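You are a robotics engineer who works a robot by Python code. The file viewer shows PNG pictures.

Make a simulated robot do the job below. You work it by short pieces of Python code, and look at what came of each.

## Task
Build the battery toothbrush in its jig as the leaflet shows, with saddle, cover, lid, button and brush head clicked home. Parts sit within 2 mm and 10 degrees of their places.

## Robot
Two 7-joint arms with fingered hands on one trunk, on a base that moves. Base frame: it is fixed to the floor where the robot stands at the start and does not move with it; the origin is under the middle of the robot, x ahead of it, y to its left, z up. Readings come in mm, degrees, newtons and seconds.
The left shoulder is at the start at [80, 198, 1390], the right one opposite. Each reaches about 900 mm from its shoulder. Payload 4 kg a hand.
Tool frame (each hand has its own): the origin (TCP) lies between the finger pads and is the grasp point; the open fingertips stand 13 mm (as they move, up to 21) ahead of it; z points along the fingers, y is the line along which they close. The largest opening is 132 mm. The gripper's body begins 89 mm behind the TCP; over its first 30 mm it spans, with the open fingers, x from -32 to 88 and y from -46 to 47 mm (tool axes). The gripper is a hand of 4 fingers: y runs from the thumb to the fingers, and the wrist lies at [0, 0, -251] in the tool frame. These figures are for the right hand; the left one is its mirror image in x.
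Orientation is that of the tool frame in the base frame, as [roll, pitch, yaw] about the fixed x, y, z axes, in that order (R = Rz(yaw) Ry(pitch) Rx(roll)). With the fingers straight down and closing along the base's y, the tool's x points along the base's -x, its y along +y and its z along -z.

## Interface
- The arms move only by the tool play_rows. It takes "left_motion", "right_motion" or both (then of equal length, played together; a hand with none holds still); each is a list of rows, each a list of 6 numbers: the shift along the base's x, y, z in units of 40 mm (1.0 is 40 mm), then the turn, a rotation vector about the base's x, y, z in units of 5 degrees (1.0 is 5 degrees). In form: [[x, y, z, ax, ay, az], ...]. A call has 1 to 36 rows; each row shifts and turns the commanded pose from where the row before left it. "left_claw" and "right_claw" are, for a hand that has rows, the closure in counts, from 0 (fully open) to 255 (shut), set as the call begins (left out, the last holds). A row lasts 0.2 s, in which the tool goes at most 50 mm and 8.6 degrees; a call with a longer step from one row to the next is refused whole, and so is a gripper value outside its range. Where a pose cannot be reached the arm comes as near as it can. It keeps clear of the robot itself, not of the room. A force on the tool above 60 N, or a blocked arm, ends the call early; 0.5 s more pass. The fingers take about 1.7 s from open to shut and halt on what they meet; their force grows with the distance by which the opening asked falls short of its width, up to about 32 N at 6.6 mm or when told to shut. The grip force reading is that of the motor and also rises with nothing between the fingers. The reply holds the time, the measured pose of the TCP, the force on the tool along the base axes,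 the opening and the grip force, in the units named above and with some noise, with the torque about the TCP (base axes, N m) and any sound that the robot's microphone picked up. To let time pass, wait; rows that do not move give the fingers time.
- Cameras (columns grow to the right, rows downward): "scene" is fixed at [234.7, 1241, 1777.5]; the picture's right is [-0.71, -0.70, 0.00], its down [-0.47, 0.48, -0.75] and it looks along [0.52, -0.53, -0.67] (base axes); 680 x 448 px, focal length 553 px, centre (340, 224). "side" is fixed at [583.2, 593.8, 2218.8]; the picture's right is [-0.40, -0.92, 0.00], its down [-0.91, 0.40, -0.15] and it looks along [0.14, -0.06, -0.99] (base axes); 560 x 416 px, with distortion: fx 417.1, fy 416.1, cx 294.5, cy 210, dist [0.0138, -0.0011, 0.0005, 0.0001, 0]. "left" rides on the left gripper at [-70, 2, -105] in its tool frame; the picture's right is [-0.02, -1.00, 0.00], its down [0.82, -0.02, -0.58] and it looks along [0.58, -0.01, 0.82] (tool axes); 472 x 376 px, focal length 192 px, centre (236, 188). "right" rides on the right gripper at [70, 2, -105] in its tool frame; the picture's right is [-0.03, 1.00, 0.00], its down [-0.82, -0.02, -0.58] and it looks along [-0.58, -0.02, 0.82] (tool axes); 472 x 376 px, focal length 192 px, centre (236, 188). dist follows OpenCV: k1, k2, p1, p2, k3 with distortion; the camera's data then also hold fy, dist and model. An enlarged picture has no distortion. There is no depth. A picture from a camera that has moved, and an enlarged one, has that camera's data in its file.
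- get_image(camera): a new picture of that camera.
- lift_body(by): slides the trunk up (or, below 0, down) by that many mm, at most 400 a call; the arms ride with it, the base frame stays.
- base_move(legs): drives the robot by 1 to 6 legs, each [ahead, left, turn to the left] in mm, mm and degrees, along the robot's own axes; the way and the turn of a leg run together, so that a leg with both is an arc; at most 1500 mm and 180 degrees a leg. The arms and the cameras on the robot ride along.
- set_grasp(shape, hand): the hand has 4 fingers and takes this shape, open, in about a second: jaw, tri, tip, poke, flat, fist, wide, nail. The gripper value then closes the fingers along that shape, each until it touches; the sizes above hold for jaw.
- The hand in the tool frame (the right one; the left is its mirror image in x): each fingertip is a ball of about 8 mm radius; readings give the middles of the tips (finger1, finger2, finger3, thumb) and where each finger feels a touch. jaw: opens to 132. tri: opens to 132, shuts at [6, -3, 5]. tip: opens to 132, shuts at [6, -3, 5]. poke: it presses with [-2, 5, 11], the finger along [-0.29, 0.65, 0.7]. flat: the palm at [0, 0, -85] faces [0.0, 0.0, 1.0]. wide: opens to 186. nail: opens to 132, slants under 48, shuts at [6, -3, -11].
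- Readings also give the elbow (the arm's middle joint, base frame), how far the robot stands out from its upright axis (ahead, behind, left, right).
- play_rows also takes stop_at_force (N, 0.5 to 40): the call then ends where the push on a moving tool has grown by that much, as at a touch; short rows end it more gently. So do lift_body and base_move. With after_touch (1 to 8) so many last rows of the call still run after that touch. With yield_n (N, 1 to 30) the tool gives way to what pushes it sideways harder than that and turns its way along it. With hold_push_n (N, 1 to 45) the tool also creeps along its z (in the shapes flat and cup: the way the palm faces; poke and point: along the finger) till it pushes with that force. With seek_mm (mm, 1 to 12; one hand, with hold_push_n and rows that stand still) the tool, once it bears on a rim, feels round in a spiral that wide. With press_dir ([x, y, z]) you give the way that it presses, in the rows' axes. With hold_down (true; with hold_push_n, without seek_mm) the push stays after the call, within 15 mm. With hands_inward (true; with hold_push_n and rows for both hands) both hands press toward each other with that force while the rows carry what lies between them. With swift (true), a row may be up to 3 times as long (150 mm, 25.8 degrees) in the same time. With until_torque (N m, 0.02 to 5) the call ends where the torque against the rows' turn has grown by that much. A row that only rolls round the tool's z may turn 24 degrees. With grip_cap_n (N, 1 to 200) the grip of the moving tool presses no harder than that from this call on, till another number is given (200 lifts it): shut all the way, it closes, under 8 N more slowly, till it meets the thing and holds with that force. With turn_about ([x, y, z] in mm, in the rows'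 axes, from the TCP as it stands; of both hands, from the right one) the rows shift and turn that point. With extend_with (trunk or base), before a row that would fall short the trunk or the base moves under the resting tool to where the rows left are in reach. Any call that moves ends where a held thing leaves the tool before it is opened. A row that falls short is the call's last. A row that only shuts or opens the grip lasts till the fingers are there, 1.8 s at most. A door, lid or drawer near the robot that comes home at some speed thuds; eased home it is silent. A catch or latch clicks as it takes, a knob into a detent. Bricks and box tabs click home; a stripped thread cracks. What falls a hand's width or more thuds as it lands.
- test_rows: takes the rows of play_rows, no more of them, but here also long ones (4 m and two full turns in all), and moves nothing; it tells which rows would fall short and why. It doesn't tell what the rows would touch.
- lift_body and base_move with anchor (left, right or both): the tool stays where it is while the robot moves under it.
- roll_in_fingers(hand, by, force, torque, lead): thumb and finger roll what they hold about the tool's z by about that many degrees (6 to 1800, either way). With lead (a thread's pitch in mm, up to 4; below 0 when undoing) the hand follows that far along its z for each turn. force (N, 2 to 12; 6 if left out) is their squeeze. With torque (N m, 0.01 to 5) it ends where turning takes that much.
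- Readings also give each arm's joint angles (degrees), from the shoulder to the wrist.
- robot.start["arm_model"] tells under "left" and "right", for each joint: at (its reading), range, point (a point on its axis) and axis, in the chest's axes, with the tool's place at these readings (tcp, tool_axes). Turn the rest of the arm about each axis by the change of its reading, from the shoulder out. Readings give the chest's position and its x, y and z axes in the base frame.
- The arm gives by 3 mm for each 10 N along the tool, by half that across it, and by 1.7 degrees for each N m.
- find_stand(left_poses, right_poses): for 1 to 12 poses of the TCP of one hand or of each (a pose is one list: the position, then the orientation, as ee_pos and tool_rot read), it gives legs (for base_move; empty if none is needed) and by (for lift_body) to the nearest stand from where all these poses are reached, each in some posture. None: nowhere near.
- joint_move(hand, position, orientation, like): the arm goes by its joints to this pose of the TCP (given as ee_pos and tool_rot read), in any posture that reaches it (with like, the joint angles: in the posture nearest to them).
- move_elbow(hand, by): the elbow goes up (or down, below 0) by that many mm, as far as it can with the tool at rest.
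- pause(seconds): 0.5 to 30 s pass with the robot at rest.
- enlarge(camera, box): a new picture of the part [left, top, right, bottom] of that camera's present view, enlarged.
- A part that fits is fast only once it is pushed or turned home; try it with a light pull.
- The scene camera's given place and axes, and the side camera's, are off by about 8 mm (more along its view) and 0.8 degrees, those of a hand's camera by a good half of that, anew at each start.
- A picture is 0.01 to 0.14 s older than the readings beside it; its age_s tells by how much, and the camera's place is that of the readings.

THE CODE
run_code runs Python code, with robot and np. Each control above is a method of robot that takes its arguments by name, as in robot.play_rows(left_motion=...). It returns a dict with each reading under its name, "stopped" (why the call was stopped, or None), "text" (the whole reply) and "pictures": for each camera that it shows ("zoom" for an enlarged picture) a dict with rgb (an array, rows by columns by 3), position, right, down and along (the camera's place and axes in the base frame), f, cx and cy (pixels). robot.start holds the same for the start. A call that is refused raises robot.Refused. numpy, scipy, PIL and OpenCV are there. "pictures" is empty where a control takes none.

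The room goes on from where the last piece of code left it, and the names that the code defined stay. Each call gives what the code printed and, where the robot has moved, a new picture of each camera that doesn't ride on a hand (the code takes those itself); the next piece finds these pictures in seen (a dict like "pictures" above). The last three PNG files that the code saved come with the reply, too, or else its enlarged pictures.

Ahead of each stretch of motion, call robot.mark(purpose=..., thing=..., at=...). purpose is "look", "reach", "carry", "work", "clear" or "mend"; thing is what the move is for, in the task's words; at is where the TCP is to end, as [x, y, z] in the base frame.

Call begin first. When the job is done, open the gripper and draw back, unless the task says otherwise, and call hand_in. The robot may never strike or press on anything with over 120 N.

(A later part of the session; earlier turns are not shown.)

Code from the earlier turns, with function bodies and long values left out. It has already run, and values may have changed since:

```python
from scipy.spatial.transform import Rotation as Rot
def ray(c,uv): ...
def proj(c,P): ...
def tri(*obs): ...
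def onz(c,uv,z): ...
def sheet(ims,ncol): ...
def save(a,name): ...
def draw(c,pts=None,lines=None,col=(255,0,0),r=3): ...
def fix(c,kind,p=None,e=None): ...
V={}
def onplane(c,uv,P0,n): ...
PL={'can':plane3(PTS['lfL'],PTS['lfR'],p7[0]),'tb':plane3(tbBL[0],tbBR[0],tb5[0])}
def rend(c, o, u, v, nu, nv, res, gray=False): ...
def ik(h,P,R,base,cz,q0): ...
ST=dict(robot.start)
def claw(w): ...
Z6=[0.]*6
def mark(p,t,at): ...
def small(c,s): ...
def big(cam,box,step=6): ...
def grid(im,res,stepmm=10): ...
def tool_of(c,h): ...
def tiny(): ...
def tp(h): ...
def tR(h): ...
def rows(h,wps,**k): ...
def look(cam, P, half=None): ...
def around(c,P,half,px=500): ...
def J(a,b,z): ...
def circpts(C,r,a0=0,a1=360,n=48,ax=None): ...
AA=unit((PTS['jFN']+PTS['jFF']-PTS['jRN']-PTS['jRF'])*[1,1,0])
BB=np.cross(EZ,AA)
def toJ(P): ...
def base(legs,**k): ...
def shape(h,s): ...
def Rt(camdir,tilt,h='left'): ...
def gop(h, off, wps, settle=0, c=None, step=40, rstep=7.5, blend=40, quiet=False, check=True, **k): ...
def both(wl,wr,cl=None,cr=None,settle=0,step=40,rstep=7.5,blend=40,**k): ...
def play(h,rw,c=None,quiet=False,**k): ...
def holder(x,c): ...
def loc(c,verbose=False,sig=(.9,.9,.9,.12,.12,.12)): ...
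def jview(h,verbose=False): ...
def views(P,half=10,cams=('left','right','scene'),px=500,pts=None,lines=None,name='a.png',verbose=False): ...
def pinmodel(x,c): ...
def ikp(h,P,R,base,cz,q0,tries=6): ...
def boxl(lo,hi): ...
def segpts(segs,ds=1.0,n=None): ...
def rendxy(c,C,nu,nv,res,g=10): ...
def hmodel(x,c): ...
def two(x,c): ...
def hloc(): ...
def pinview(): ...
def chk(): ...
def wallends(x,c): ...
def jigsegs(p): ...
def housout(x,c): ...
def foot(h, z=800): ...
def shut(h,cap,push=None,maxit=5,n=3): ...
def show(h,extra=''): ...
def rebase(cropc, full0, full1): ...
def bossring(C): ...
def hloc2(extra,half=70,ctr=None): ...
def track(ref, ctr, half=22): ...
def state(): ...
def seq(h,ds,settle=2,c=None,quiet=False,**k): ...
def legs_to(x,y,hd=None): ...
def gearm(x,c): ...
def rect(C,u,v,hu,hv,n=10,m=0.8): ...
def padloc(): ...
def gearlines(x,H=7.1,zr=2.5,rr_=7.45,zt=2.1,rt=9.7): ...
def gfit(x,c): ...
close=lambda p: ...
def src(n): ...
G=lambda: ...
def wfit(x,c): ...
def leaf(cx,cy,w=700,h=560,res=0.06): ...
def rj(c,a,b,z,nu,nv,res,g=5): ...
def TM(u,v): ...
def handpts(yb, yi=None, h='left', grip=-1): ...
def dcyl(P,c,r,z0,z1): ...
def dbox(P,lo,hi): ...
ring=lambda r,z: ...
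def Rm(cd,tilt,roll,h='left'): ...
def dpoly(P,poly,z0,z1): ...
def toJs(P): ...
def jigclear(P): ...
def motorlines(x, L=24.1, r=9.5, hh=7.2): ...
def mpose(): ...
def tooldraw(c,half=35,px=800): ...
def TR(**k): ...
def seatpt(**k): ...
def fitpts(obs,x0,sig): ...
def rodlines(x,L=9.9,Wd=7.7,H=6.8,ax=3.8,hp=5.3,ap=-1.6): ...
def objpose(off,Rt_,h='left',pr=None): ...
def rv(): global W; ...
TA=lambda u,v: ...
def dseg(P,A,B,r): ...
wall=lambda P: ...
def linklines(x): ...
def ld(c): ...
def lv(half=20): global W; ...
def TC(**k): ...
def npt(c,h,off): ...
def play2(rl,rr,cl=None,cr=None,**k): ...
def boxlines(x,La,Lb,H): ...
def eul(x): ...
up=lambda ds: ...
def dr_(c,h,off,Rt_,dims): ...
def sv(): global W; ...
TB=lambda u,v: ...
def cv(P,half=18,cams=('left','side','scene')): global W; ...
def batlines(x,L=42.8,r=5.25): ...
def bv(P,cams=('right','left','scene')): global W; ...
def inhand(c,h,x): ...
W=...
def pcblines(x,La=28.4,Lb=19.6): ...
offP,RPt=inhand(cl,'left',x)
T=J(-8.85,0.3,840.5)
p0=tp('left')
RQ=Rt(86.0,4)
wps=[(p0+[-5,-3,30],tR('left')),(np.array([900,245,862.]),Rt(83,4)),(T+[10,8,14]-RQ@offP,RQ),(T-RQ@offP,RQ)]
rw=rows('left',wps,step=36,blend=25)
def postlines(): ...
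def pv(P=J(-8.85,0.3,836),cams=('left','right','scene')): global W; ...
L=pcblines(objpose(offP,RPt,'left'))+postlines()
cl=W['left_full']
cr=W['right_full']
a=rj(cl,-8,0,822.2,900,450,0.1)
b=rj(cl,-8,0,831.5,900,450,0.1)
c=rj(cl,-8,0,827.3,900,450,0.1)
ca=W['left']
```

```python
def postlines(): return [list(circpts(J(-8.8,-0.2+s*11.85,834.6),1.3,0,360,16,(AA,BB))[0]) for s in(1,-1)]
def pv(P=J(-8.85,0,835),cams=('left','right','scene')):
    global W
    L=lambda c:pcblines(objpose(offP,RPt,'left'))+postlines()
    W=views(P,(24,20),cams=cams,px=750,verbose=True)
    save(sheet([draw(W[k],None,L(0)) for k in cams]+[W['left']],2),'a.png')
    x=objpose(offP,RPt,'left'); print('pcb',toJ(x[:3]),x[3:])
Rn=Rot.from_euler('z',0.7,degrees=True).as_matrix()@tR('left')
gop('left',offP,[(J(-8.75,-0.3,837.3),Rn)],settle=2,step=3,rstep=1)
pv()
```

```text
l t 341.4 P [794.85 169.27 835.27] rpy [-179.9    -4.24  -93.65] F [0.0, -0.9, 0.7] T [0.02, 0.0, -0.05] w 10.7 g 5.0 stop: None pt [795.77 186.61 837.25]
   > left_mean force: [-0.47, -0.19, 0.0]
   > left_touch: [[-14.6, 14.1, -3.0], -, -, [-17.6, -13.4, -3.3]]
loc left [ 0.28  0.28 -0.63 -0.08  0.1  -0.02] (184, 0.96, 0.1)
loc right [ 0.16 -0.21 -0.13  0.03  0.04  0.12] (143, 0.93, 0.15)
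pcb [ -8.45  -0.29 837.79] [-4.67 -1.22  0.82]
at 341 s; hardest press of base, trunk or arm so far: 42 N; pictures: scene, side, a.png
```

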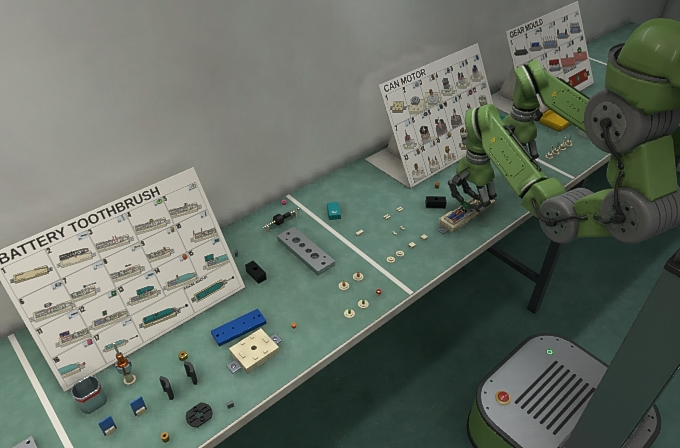

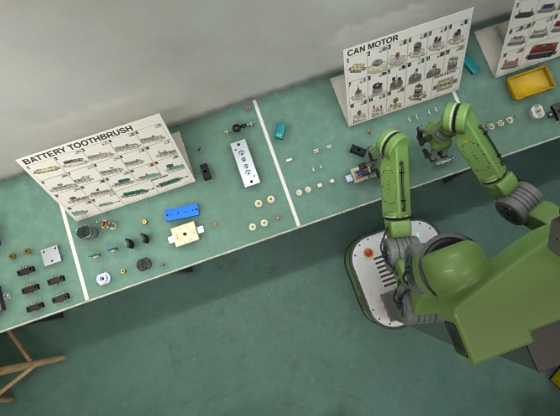

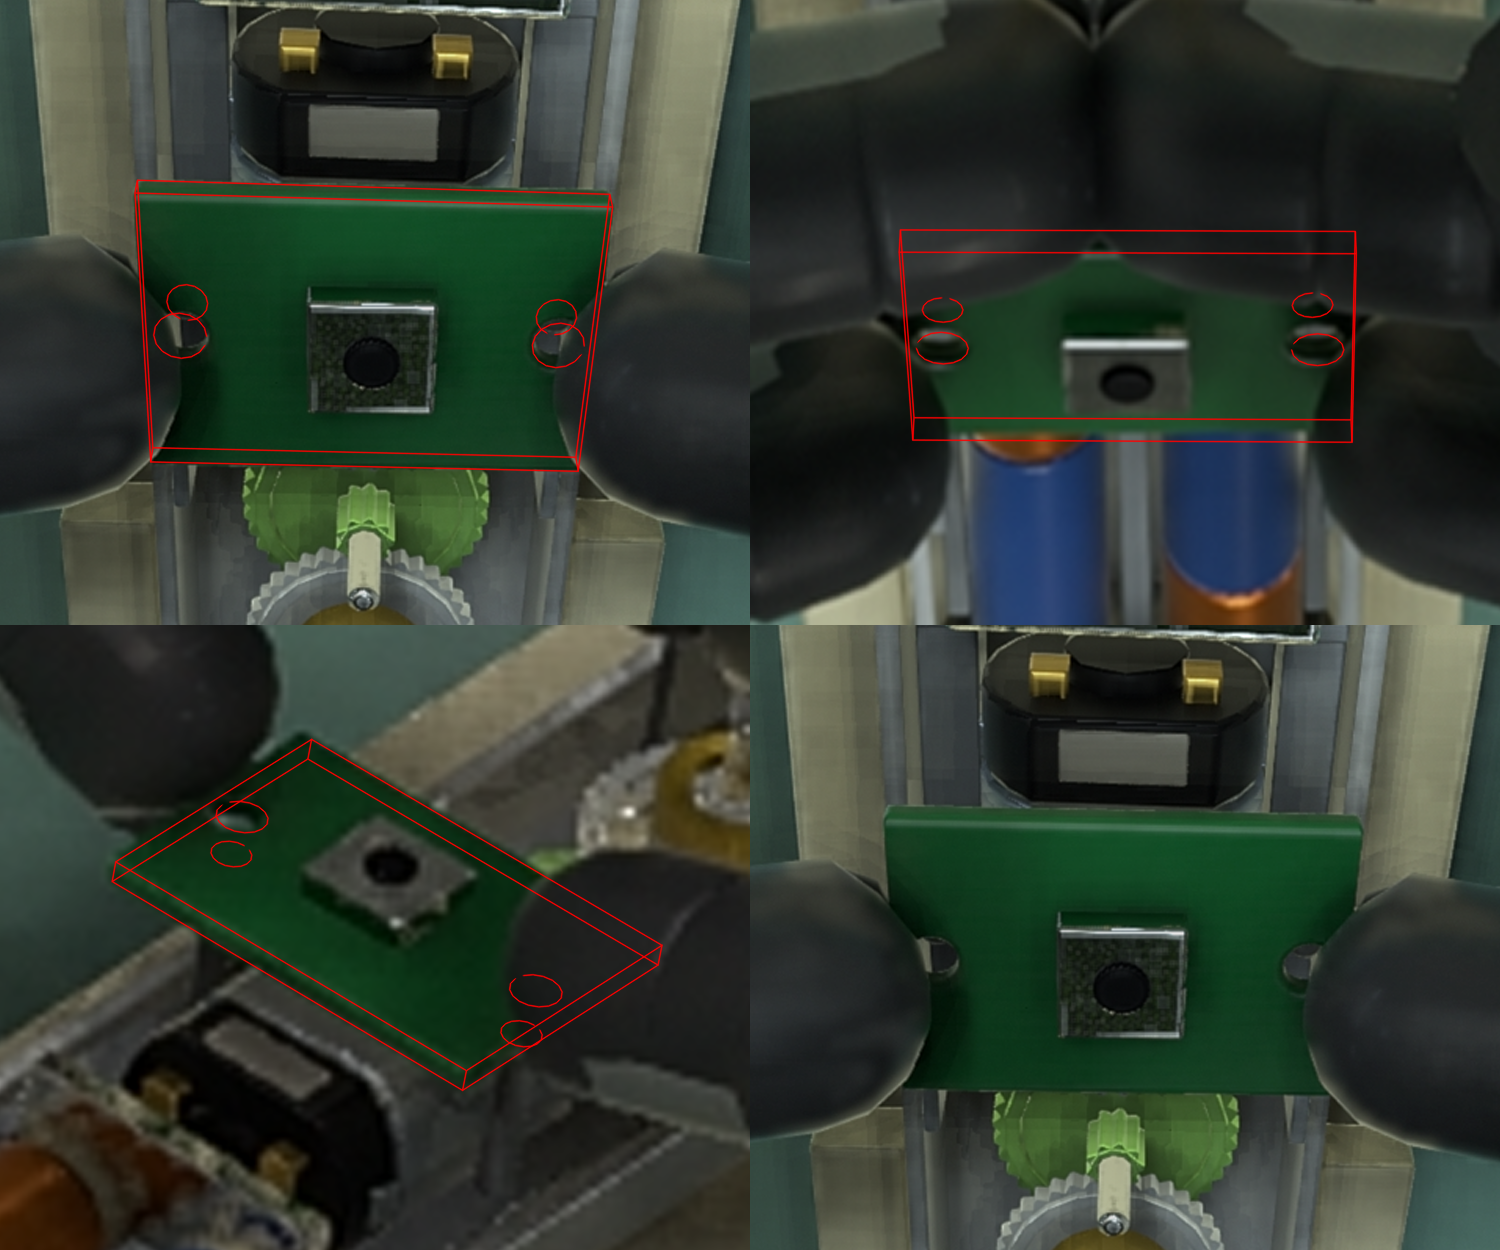

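```python
d=-0.22*AA+0.05*BB
seq('left',[d+[0,0,-1.0],[0,0,-1.2],[0,0,-1.2],[0,0,-1.2]],settle=1,stop_at_force=2)
pv()
```

```text
l t 342.6 P [794.93 169.73 831.21] rpy [-179.88   -4.09  -93.63] F [-0.1, 0.1, 0.3] T [0.0, -0.01, 0.0] w 10.7 g 5.2 stop: None 
   > left_touch: [[-14.0, 14.0, -3.0], -, -, [-17.4, -13.9, -3.3]]
loc left [-0.26 -0.15  0.05  0.06  0.05 -0.01] (192, 0.89, 0.11)
loc right [ 0.03 -0.07 -0.1   0.04  0.04  0.12] (163, 0.98, 0.17)
pcb [ -9.15   0.19 833.24] [-4.65 -1.23  0.82]
at 343 s; hardest press of base, trunk or arm so far: 42 N; pictures: scene, side, a.png
```

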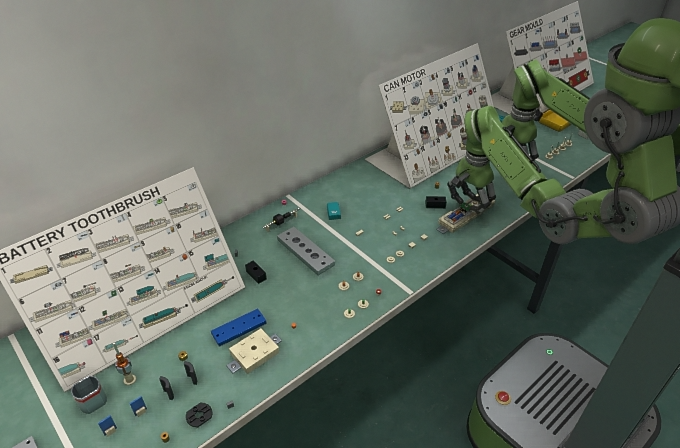

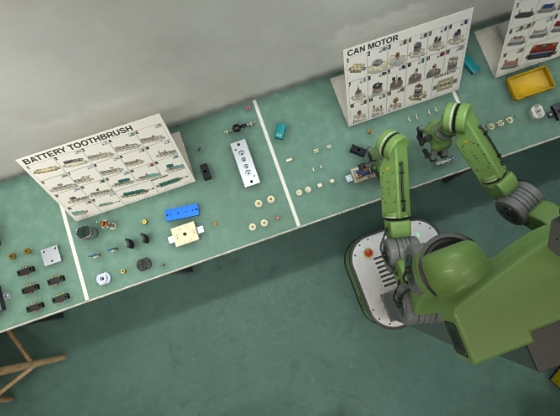

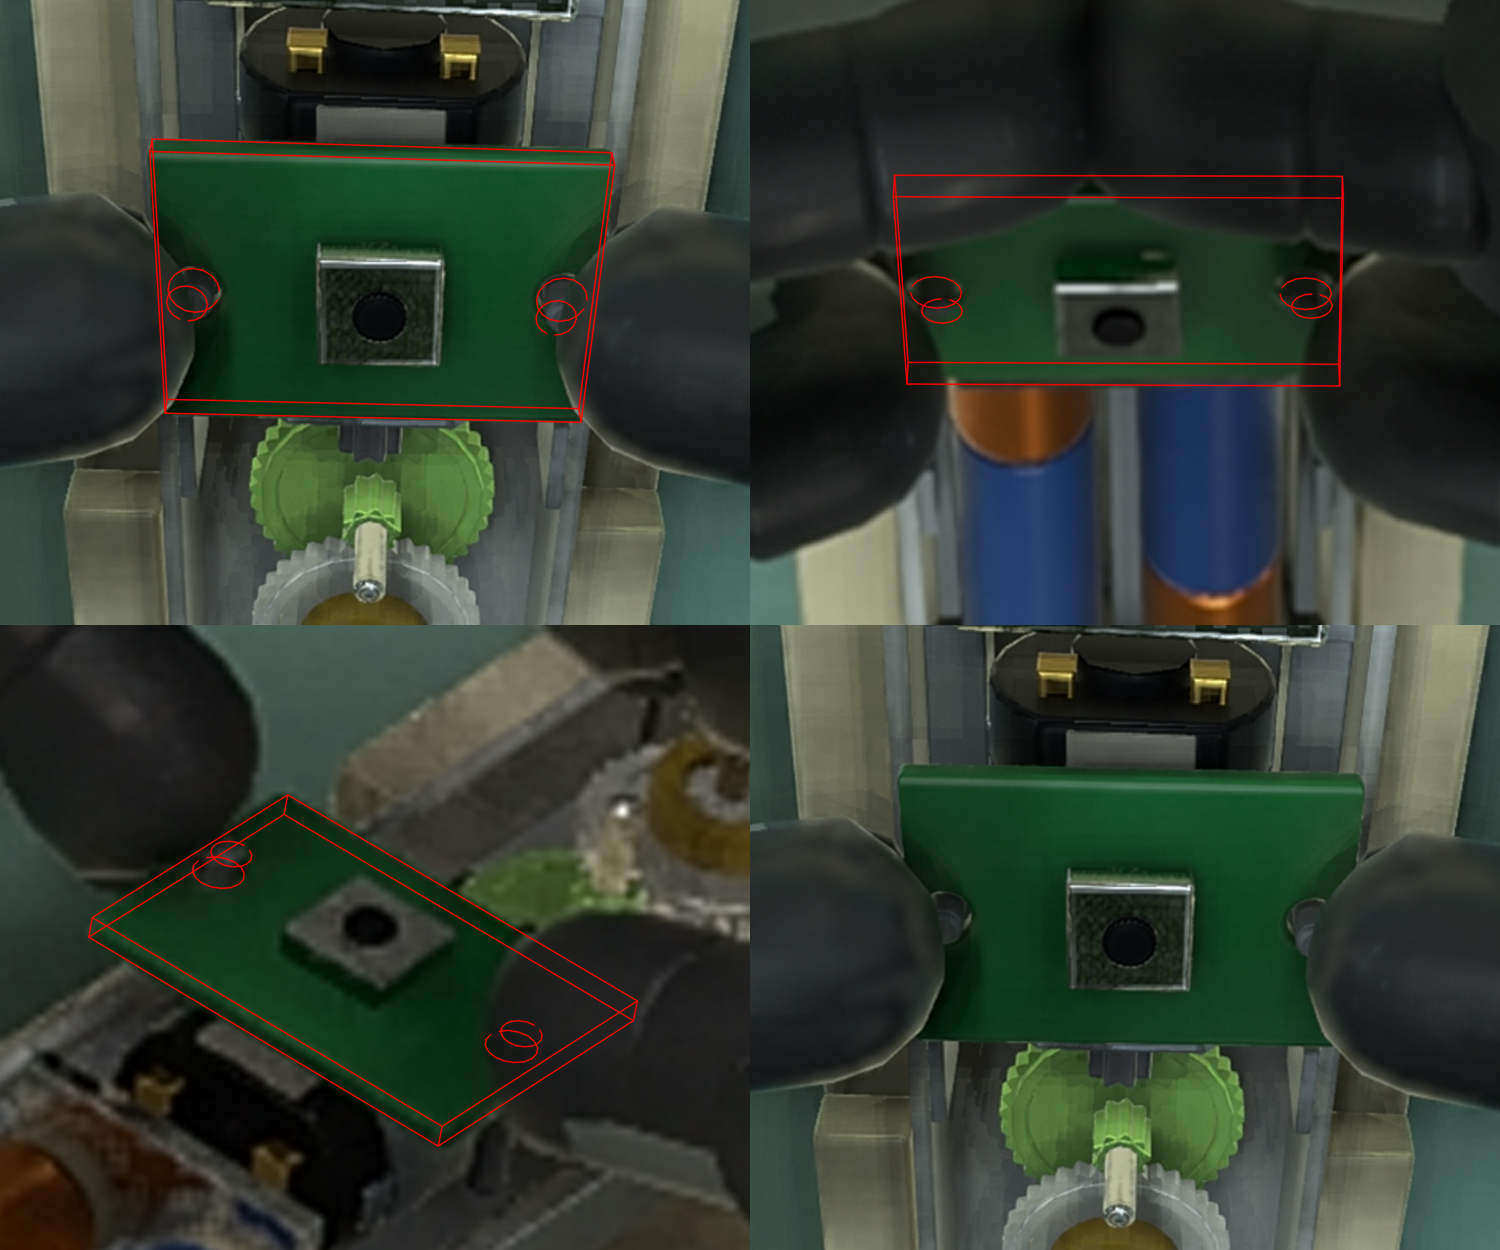

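```python
mark('clear','circuit board',tp('left'))
play('left',[Z6]*4,c=claw(33))
W=views(J(-8.85,0,833),(24,20),cams=('left','right','scene'),px=750,verbose=True)
L=pcblines(np.r_[J(-8.8,-0.1,832.5),-4.6,0,0])+postlines()
save(sheet([draw(W[k],None,L) for k in ('left','right','scene')]+[W['left']],2),'a.png')
```

```text
l t 344.6 P [795.26 170.01 831.21] rpy [-179.89   -4.09  -93.64] F [-0.2, 0.4, 0.0] T [-0.02, -0.02, -0.01] w 33.4 g 0.2 stop: None 
   > left_mean force: [0.16, -0.05, -0.01]
loc left [ 0.21  0.69  0.2  -0.02  0.04 -0.01] (216, 0.9, 0.09)
loc right [ 0.08 -0.22 -0.22  0.06  0.05  0.11] (169, 0.98, 0.17)
at 345 s; hardest press of base, trunk or arm so far: 42 N; pictures: scene, side, a.png
```

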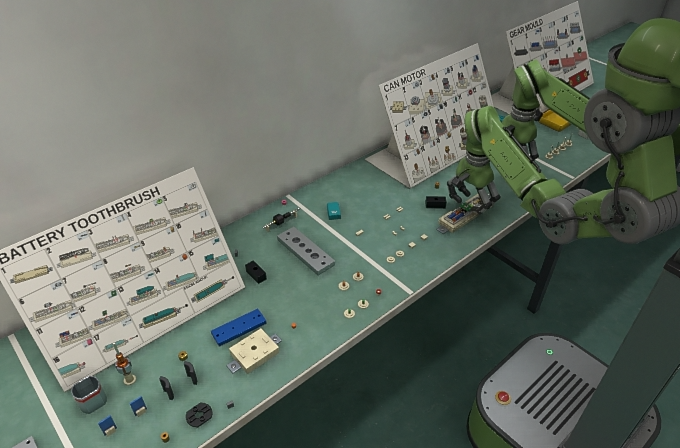

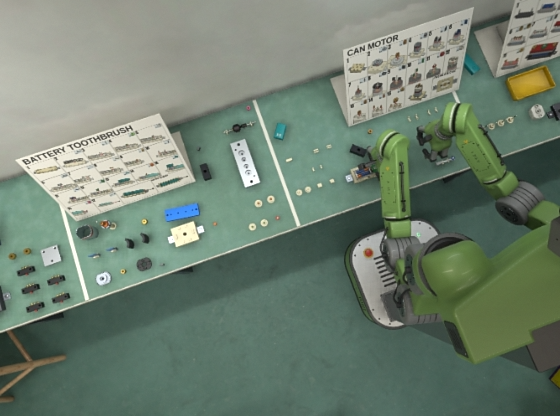

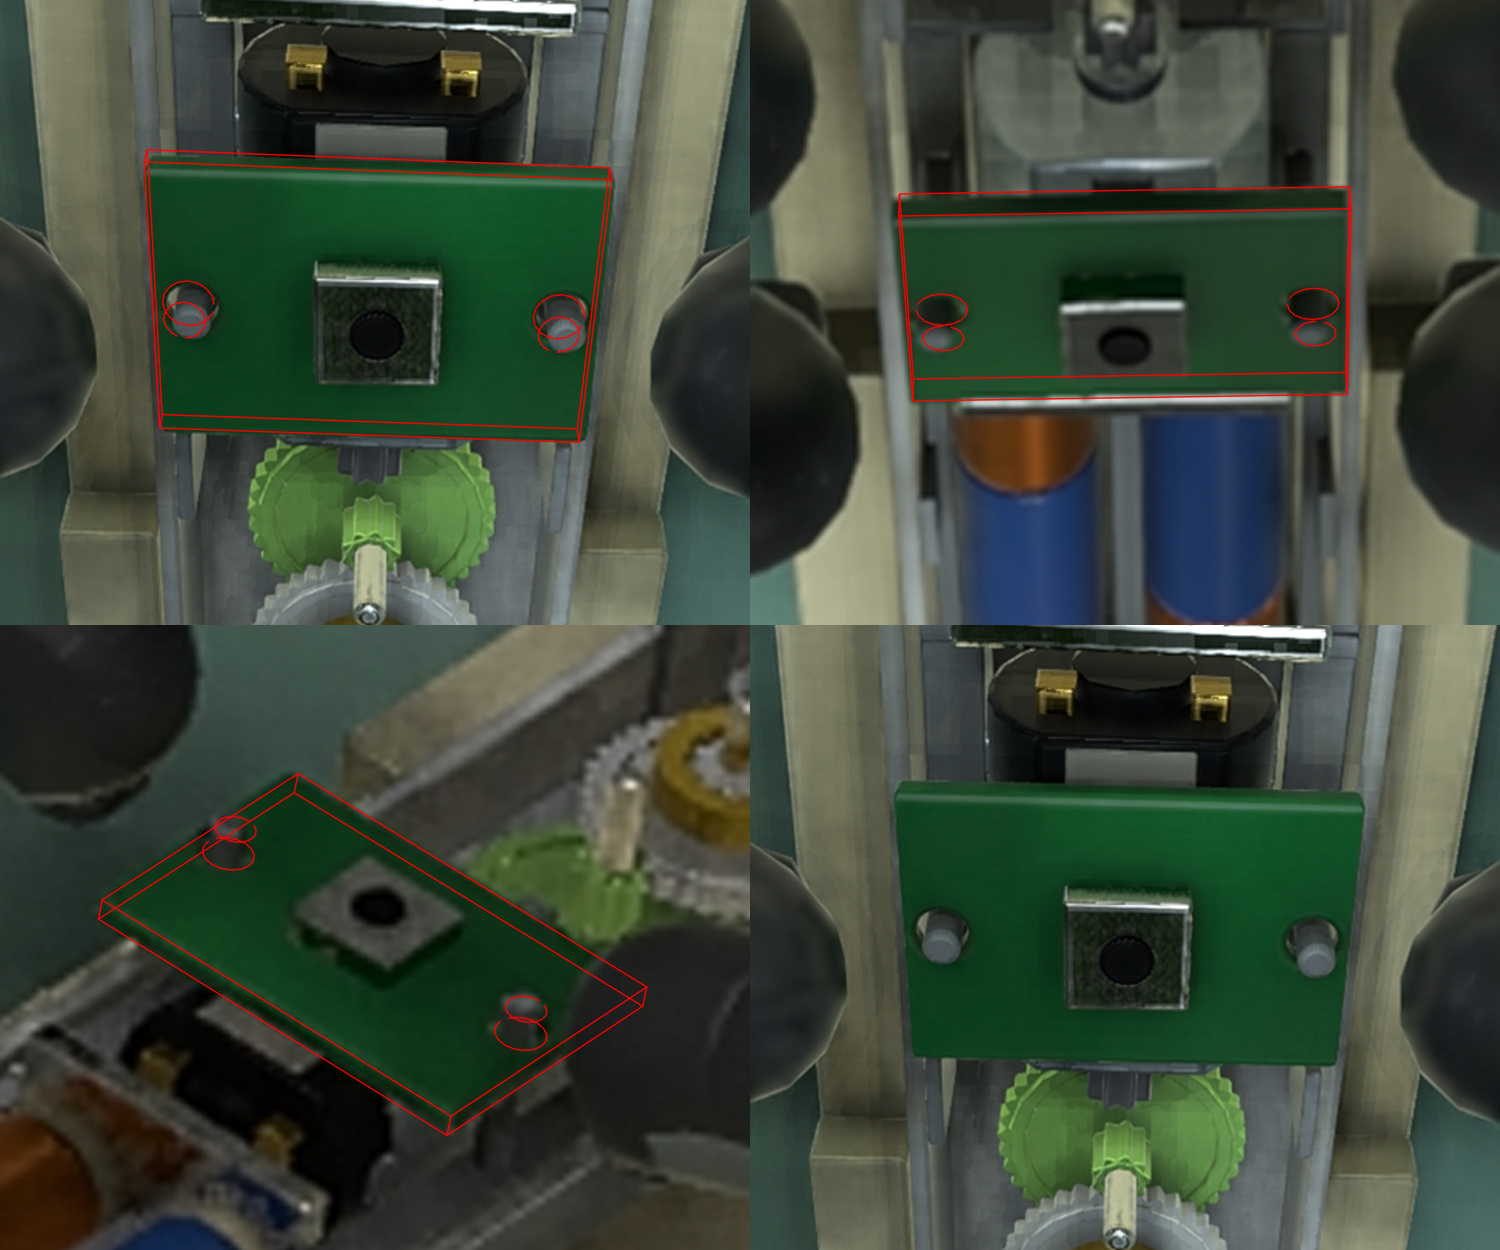

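```python
CV=np.array([1020,-300,810.])
cs=look('scene',CV,170); cd_=look('side',CV,170)
cs2=look('scene',CV,70); cd2=look('side',CV,70)
save(sheet([around(cs,CV+[0,0,60],(190,150),800),around(cd_,CV+[0,0,60],(190,150),800),around(cs2,CV,(75,55),800),around(cd2,CV,(75,55),800)],2),'a.png')
print(proj(V['R2'],CV),V['R2']['rgb'].shape,V['R2']['position'])
save(around(V['R2'],CV,(130,100),1000),'b.png')
```

```text
[418.79 453.28] (1863, 2835, 3) [ 842.17 -312.53 1043.49]
at 345 s; hardest press of base, trunk or arm so far: 42 N; pictures: a.png, b.png
```

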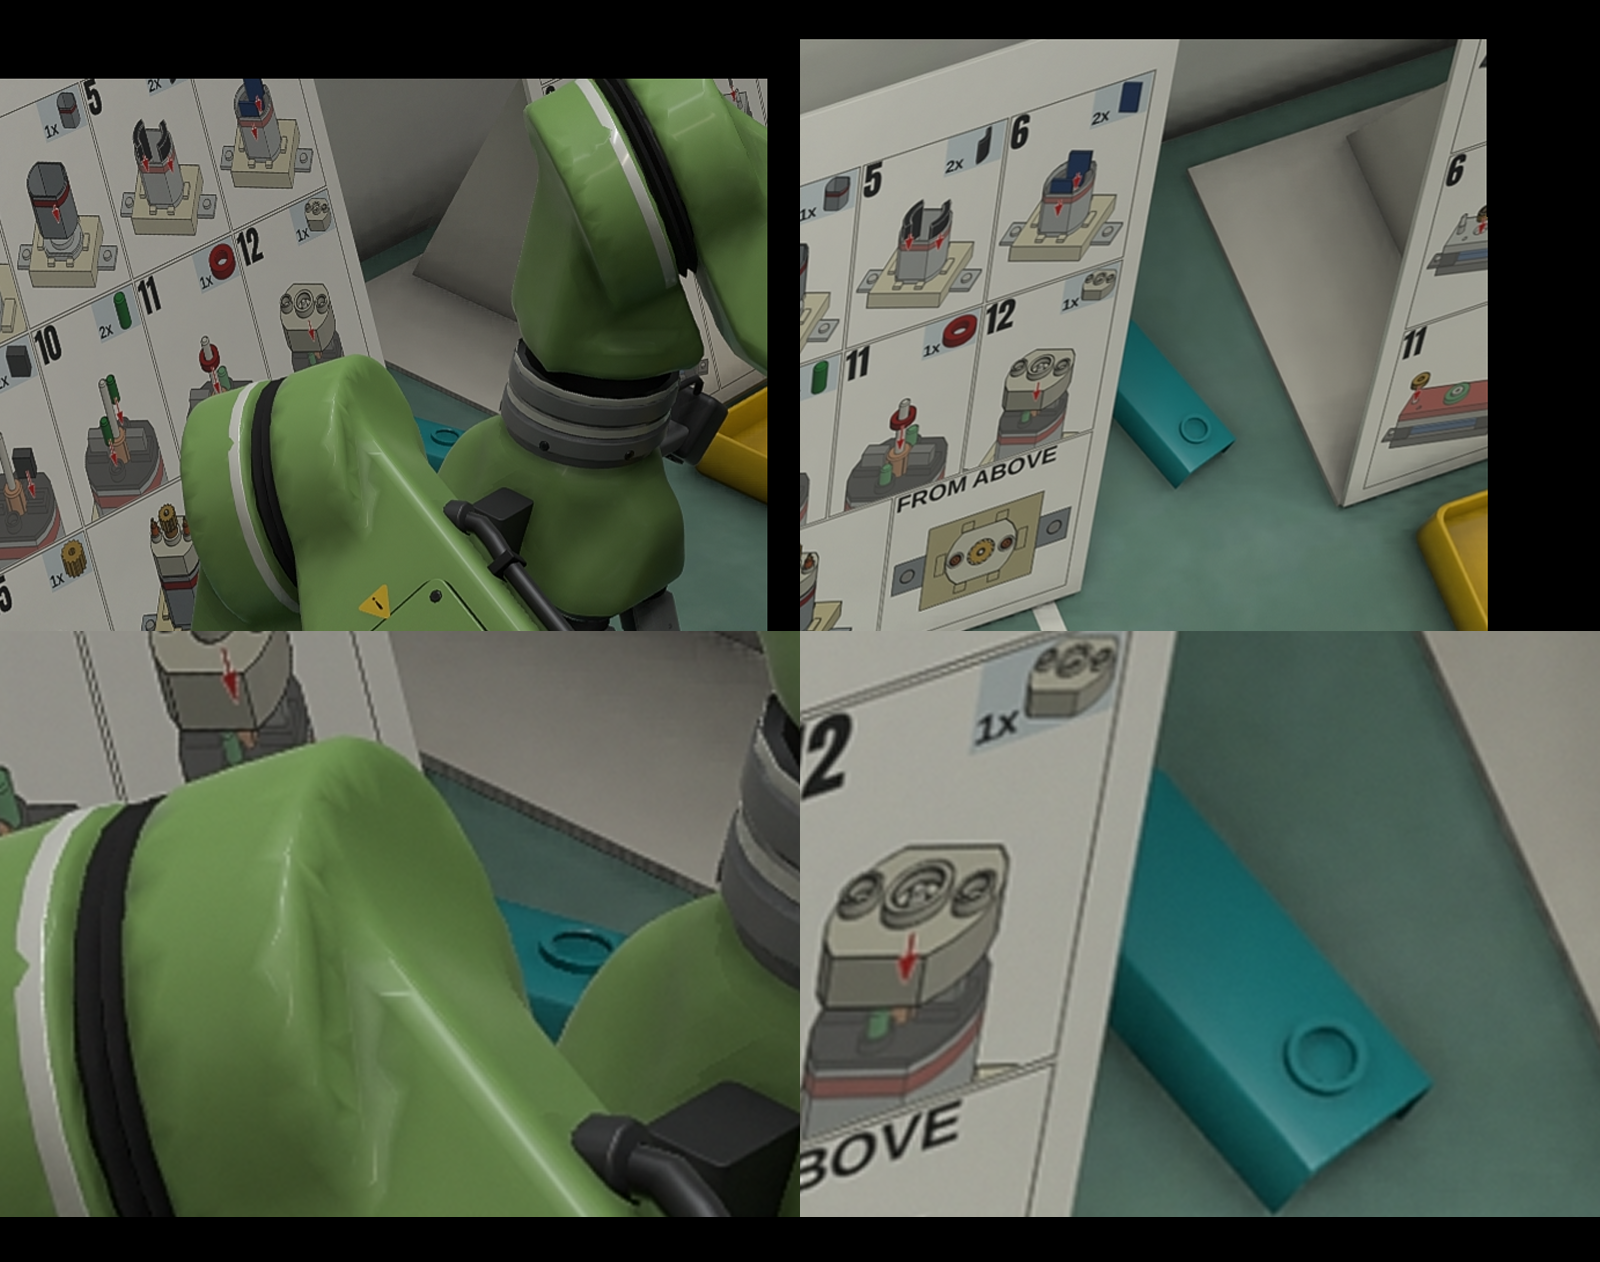

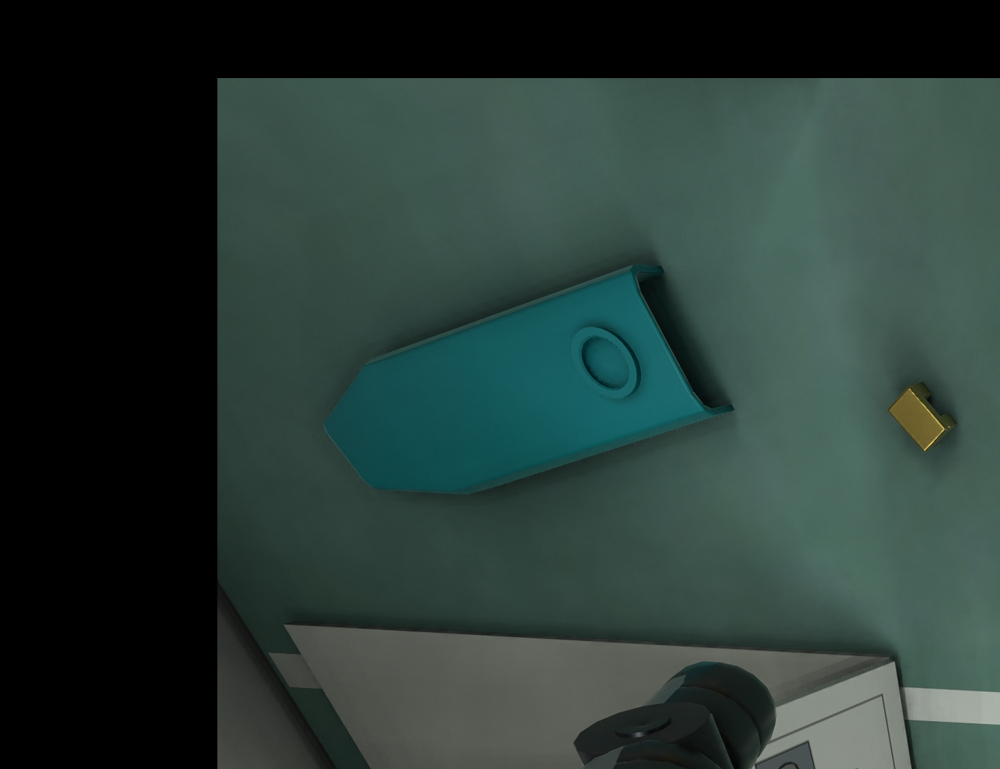

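```python
cR=around(V['R2'],CV,(130,100),1000); cS=around(cd2,CV,(75,55),800); cC=around(cs2,CV,(75,55),800)
o=np.array([800,631])
print('ring',tri((cR,(606,361)),(cS,np.array([1324,1056])-o)),tri((cR,(606,361)),(cS,np.array([1324,1056])-o),(cC,(578,947-631))))
print('rear bottom +y',tri((cR,(733,409)),(cS,np.array([1275,1213])-o)))
print('rear top +y',tri((cR,(702,405)),(cS,np.array([1313,1172])-o)))
print('rear top -y',tri((cR,(637,280)),(cS,np.array([1432,1086])-o)))
print('taper -y',tri((cR,(365,365)),(cS,np.array([1160,768])-o)))
for uv in [(662,268),(733,409),(468,493)]: print(uv,onz(cR,uv,800))
for z in (816,818,820):
    print(z,[onz(cR,uv,z) for uv in [(324,427),(372,487),(365,365),(606,361)]])
print('can foot',onz(cR,(284,624),802),onz(cR,(893,659),802))
cS1=around(cd_,CV+[0,0,60],(190,150),800)
for uv in [(1189,168),(1341,505),(1081,592)]: print(onz(cS1,np.array(uv)-[800,0],801))
print(PL['can'])
save(sheet([rendxy(V['R2'],[1020,-300,800],800,600,0.2),rendxy(V['R2'],[1020,-300,818],800,600,0.2)],2),'a.png')
```

```text
ring (array([ 985.69, -304.56,  816.72]), [0.12, 0.12]) (array([ 985.64, -304.43,  817.31]), [0.25, 0.33, 0.41])
rear bottom +y (array([ 966.26, -291.93,  800.13]), [0.05, 0.05])
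rear top +y (array([ 967.18, -294.12,  813.22]), [0.18, 0.18])
rear top -y (array([ 972.17, -320.7 ,  815.5 ]), [0.28, 0.28])
taper -y (array([1050.03, -305.43,  813.18]), [0.21, 0.21])
(662, 268) [ 973.33 -323.39  800.  ]
(733, 409) [ 966.37 -291.93  800.  ]
(468, 493) [1051.33 -272.75  800.  ]
816 [array([1066.59, -292.13,  816.  ]), array([1062.93, -277.56,  816.  ]), array([1047.24, -305.41,  816.  ]), array([ 986.28, -304.58,  816.  ])]
818 [array([1064.61, -292.31,  818.  ]), array([1060.99, -277.87,  818.  ]), array([1045.44, -305.47,  818.  ]), array([ 985.01, -304.65,  818.  ])]
820 [array([1062.64, -292.49,  820.  ]), array([1059.05, -278.17,  820.  ]), array([1043.64, -305.53,  820.  ]), array([ 983.74, -304.72,  820.  ])]
can foot [1129.47 -236.58  802.  ] [ 938.38 -220.08  802.  ]
[1114.93 -377.88  801.  ]
[ 924.64 -362.16  801.  ]
[ 936.82 -223.21  801.  ]
{'o': array([972.26, 197.57, 806.59]), 'u': array([-0.08, -1.  , -0.  ]), 'v': array([ 0.5 , -0.04,  0.86]), 'n': array([-0.86,  0.07,  0.5 ])}
at 345 s; hardest press of base, trunk or arm so far: 42 N; pictures: a.png
```

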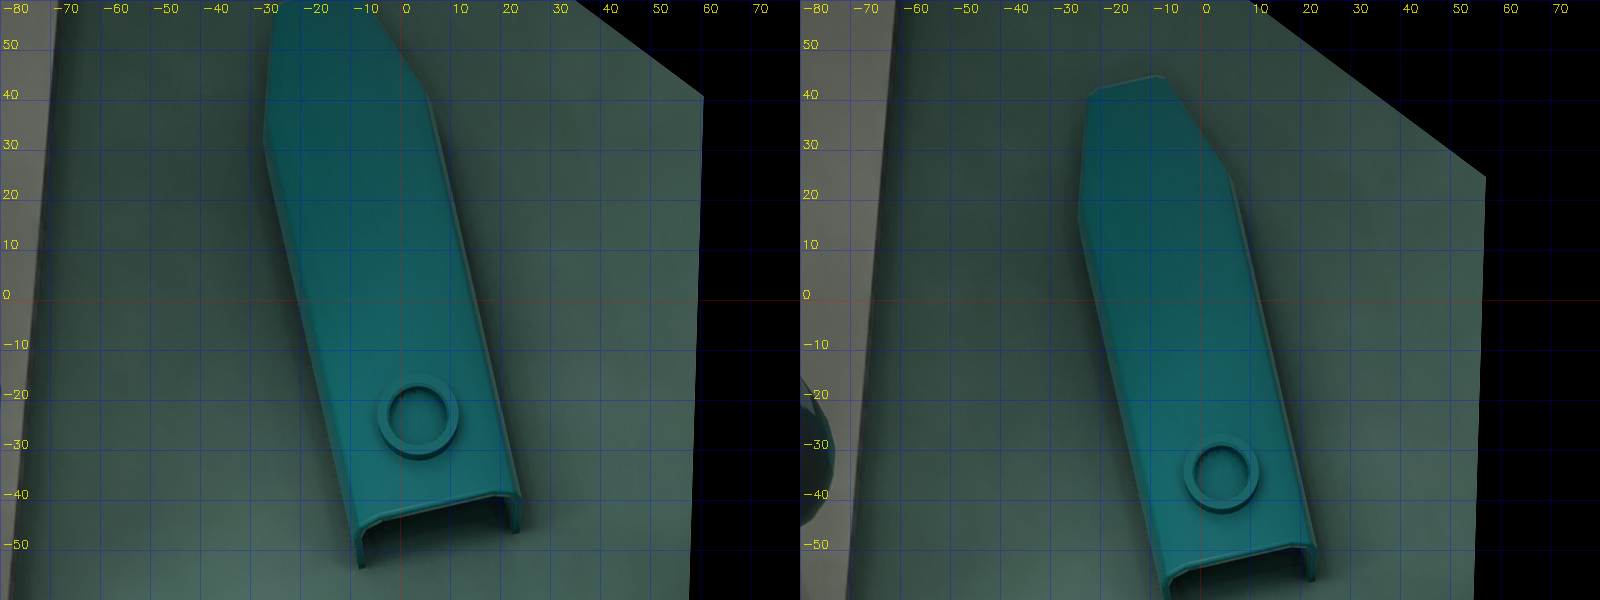

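```python
CR0=np.array([969.8,-307.7,800.]); hd=12.7
cu=np.array([np.cos(np.radians(hd)),np.sin(np.radians(hd)),0])
GC=CR0+50*cu+[0,0,14.6]
print(GC)
cs=fix(robot.get_image(camera='scene')['pictures']['scene'],'scene')
print('leg foot',onz(cs,(533,311),0))
qr=np.array(ST['right_joint angles']); ql=np.array(ST['left_joint angles'])
for b in [(450,10,-4.3),(440,-10,-4.3),(430,-30,-4.3),(420,-60,-4.3)]:
    q,e,zz=ik('right',GC,Rt(hd,0,'right'),b,1285,np.r_[5,30,15,50,130,125,-150])
    print(b,q,round(e,2))
for b in [(405,190,-4.3),(390,180,-4.3)]:
    print(b,'R jig',ik('right',J(25,0,837),Rt(-94.84,0,'right'),b,1285,qr)[:2])
    print(b,'L button',ik('left',[844,741,803],Rt(90,0),b,1285,ql)[:2])
    print(b,'L lid',ik('left',[1057,425,803],Rt(142,0),b,1285,ql)[:2])
    print(b,'L jig',ik('left',J(-50,0,825),Rt(85,0),b,1285,ql)[:2])
tiny()
```

```text
[1018.58 -296.71  814.6 ]
leg foot [ 697.24 -375.21    0.  ]
(450, 10, -4.3) [   7.39   22.83   21.15   58.41  133.87  128.52 -160.45] 0.0
(440, -10, -4.3) [   5.     24.69   19.82   57.22  134.57  127.42 -157.37] 0.0
(430, -30, -4.3) [   2.68   26.83   18.34   55.74  135.42  126.08 -154.21] 0.0
(420, -60, -4.3) [  -0.65   29.08   16.73   54.2   136.3   124.65 -150.01] 0.0
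(405, 190, -4.3) R jig (array([-31.52, -24.62,  62.82,  70.69, 125.9 , 140.23, -22.06]), np.float64(0.0016730312791995339))
(405, 190, -4.3) L button (array([  49.93,   35.36,  -12.05,   83.2 ,   52.54, -138.87, -170.  ]), np.float64(15.09109556662259))
(405, 190, -4.3) L lid (array([   8.8 ,   32.71,   26.18,   31.24,   35.52, -109.88,  -97.02]), np.float64(0.008396748045436019))
(405, 190, -4.3) L jig (array([ -22.84,  -33.63,   68.53,   70.67,   49.76, -133.96, -108.18]), np.float64(0.0005106486428398102))
(390, 180, -4.3) R jig (array([-31.82, -20.2 ,  61.37,  67.32, 126.48, 139.44, -21.17]), np.float64(0.0016014487214199566))
(390, 180, -4.3) L button (array([  49.21,   38.45,  -12.07,   78.52,   50.44, -136.32, -170.  ]), np.float64(20.824518230184207))
(390, 180, -4.3) L lid (array([   9.68,   40.07,   19.23,   28.2 ,   33.7 , -106.19,  -99.72]), np.float64(0.011746275563143107))
(390, 180, -4.3) L jig (array([ -20.23,  -31.17,   67.61,   69.21,   49.86, -134.1 , -110.7 ]), np.float64(0.00035735674185510694))
at 345 s; hardest press of base, trunk or arm so far: 42 N; pictures: z.png
```

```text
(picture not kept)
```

```python
mark('reach','cover',GC)
shape('right','jaw')
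pl=tp('left')
wl=[(pl+[0,0,40],tR('left')),(np.array([783,255,885.]),Rt(85,0))]
wr=[(np.array([805,-90,892.]),Rt(-41,0,'right')),(np.array([830,-203,885.]),Rt(hd,0,'right'))]
both(wl,wr,cr=claw(46),step=30,rstep=8,blend=25)
print(ST['right_fingertips'],ST['right_joint angles'])
base(legs_to(440,0))
print(ST['right_fingertips'],ST['right_width'])
cr=look('right',CV,120); cs=look('scene',tp('right')+[0,0,60],120); cd_=look('side',tp('right')+[50,0,60],170)
save(sheet([around(cr,CV,(100,75),800),around(cs,tp('right')+[0,0,60],(130,100),800),around(cd_,tp('right')+[50,0,60],(190,140),800),small(robot.get_image(camera='right')['pictures']['right'],1.6) if False else robot.get_image(camera='right')['pictures']['right']['rgb']],2),'a.png')
```

```text
jaw [[18.5, 72.1, 5.7], [-17.9, 72.4, 6.0], [-18.9, -72.2, 5.1], [17.6, -71.9, 6.0]] 123.9 None
l t 349.6 P [783.3  254.97 885.16] rpy [179.87   0.02 -94.95] F [-0.1, 0.5, 0.8] T [0.0, 0.03, -0.02] w 33.4 g 0.1 stop: None 
r t 349.6 P [ 831.41 -202.7   884.17] rpy [179.98   0.09  12.64] F [0.1, -0.8, 0.8] T [-0.02, 0.01, 0.0] w 45.5 g 0.0 stop: None 
[[18.4, 30.7, 4.9], [-18.5, 30.0, 4.7], [-18.3, -30.6, 4.9], [17.8, -31.4, 4.5]] [11.0, -23.2, 88.4, 39.6, 131.6, 132.1, -166.1]
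base [441.0, -1.0, -4.2] None L [850.72 145.3  884.89] R [ 900.27 -311.29  884.74]
[[18.4, 30.7, 4.9], [-18.5, 30.0, 4.7], [-18.3, -30.6, 4.9], [17.8, -31.4, 4.5]] 45.5
at 352 s; hardest press of base, trunk or arm so far: 42 N; pictures: scene, side, a.png
```

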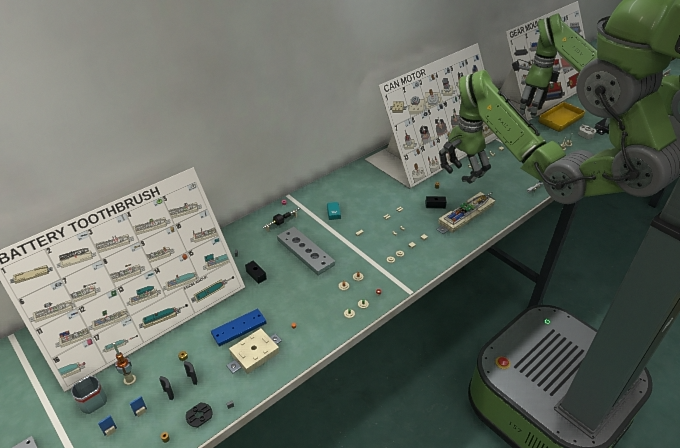

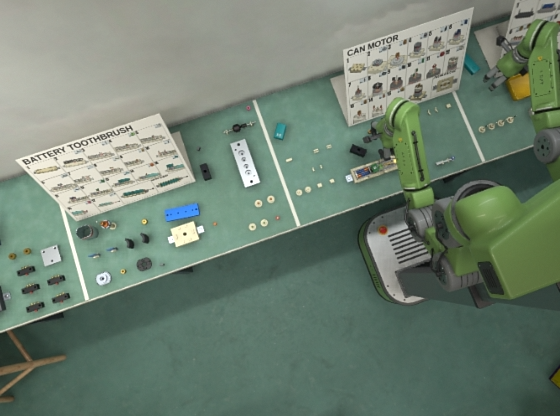

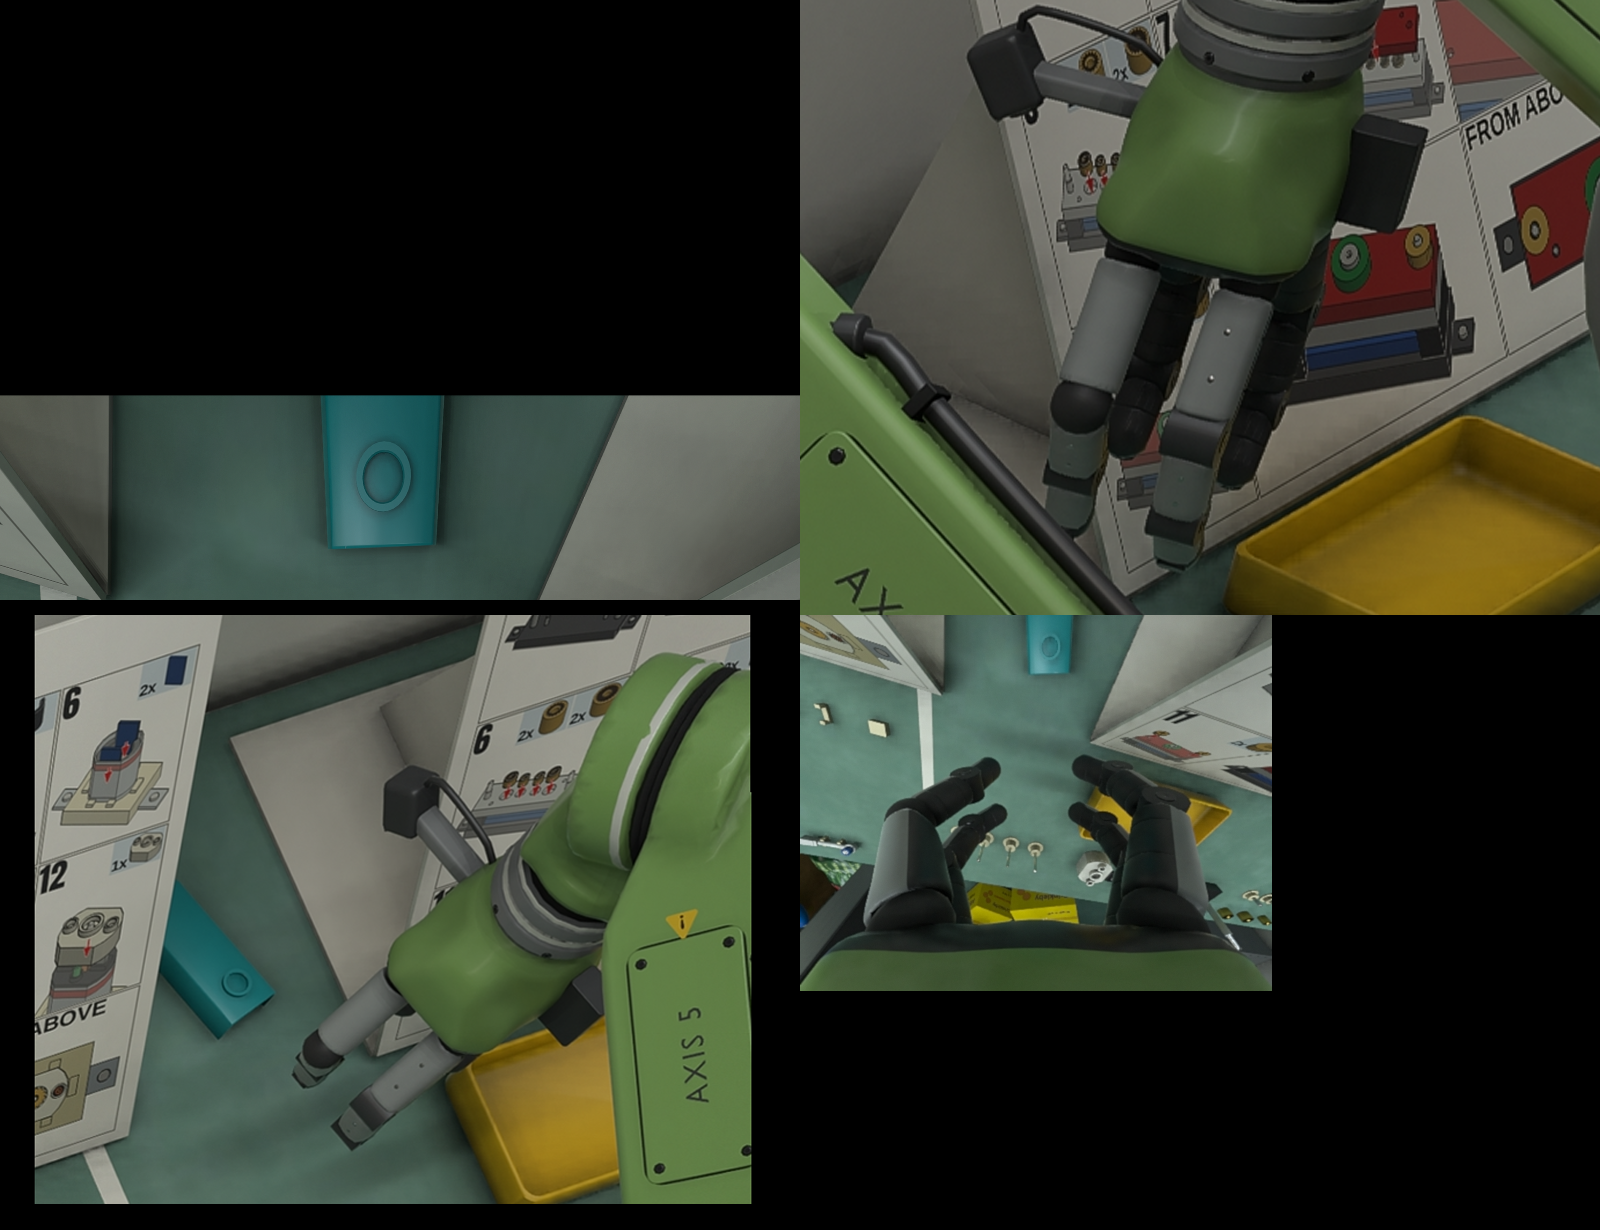

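```python
A=around(cs,tp('right')+[0,0,60],(130,100),800); B=around(cd_,tp('right')+[50,0,60],(190,140),800)
pR,RR=tp('right'),tR('right')
def tl(P): return RR.T@(P-pR)
for n,u,v in [('knuckle front',(1081,405),(318,1055)),('knuckle rear',(1198,440),(377,1110)),('tip rear',(1178,552),(350,1135)),('cam',(1005,72),(412,803))]:
    P,e=tri((A,np.array(u)-[800,0]),(B,np.array(v)-[0,615])); print(n,tl(P),e)
cf=fix(robot.get_image(camera='right')['pictures']['right'],'right')
print('can corner',onz(cf,(143,79),801),'gear corner',onz(cf,(291,127),801))
ca=around(cr,CV,(100,75),800)
print([onz(ca,uv,815) for uv in [(331,547),(436,545)]],onz(ca,(383,477),817))
# leaflet edges
e1=tri((B,(131,1138-615)),(cf,(143,79))); print(e1)
nn=PL['can']['n']
print('can edge top',onplane(B,(220,617-615),PL['can']['o'],nn) if 'onplane' in globals() else '')
tiny()
```

```text
knuckle front [ 17.46 -59.84 -47.35] [0.04, 0.04]
knuckle rear [-19.68 -51.85 -42.09] [0.36, 0.36]
tip rear [-19.3  -37.48   5.83] [0.65, 0.65]
cam [  78.44    4.11 -119.58] [1.16, 1.16]
can corner [ 937.16 -218.89  801.  ] gear corner [ 921.99 -361.59  801.  ]
[array([ 966.35, -291.93,  815.  ]), array([ 972.79, -322.7 ,  815.  ])] [ 985.04 -303.43  817.  ]
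(array([ 936.32, -221.05,  804.82]), [1.59, 1.59])
can edge top [1076.99 -233.03 1045.26]
at 352 s; hardest press of base, trunk or arm so far: 42 N; pictures: z.png
```

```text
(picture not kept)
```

```python
cb=fix(big('right',[0,100,472,376]),'right')
p_,R_=tool_of(cb,'right')
def ontool(c,uv,ax,val):
    o,d=ray(c,uv); o=R_.T@(o-p_); d=R_.T@d
    return o+d*(val-o[ax])/d[ax]
# rectified view of the plane x=17.9 in the tool frame
im=rend(cb,p_+R_@np.array([17.9,0,-45]),R_[:,1],-R_[:,2],900,650,0.2)
im2=rend(cb,p_+R_@np.array([27,0,-45]),R_[:,1],-R_[:,2],900,650,0.2)
save(sheet([grid(im,0.2,10),grid(im2,0.2,10)],2),'a.png')
cq=look('side',[1000,-370,930],200)
save(sheet([around(cq,[1000,-330,930],(200,170),900),around(look('scene',[1000,-330,930],220),[1000,-330,930],(200,170),900)],2),'b.png')
```

```text
at 352 s; hardest press of base, trunk or arm so far: 42 N; pictures: a.png, b.png
```

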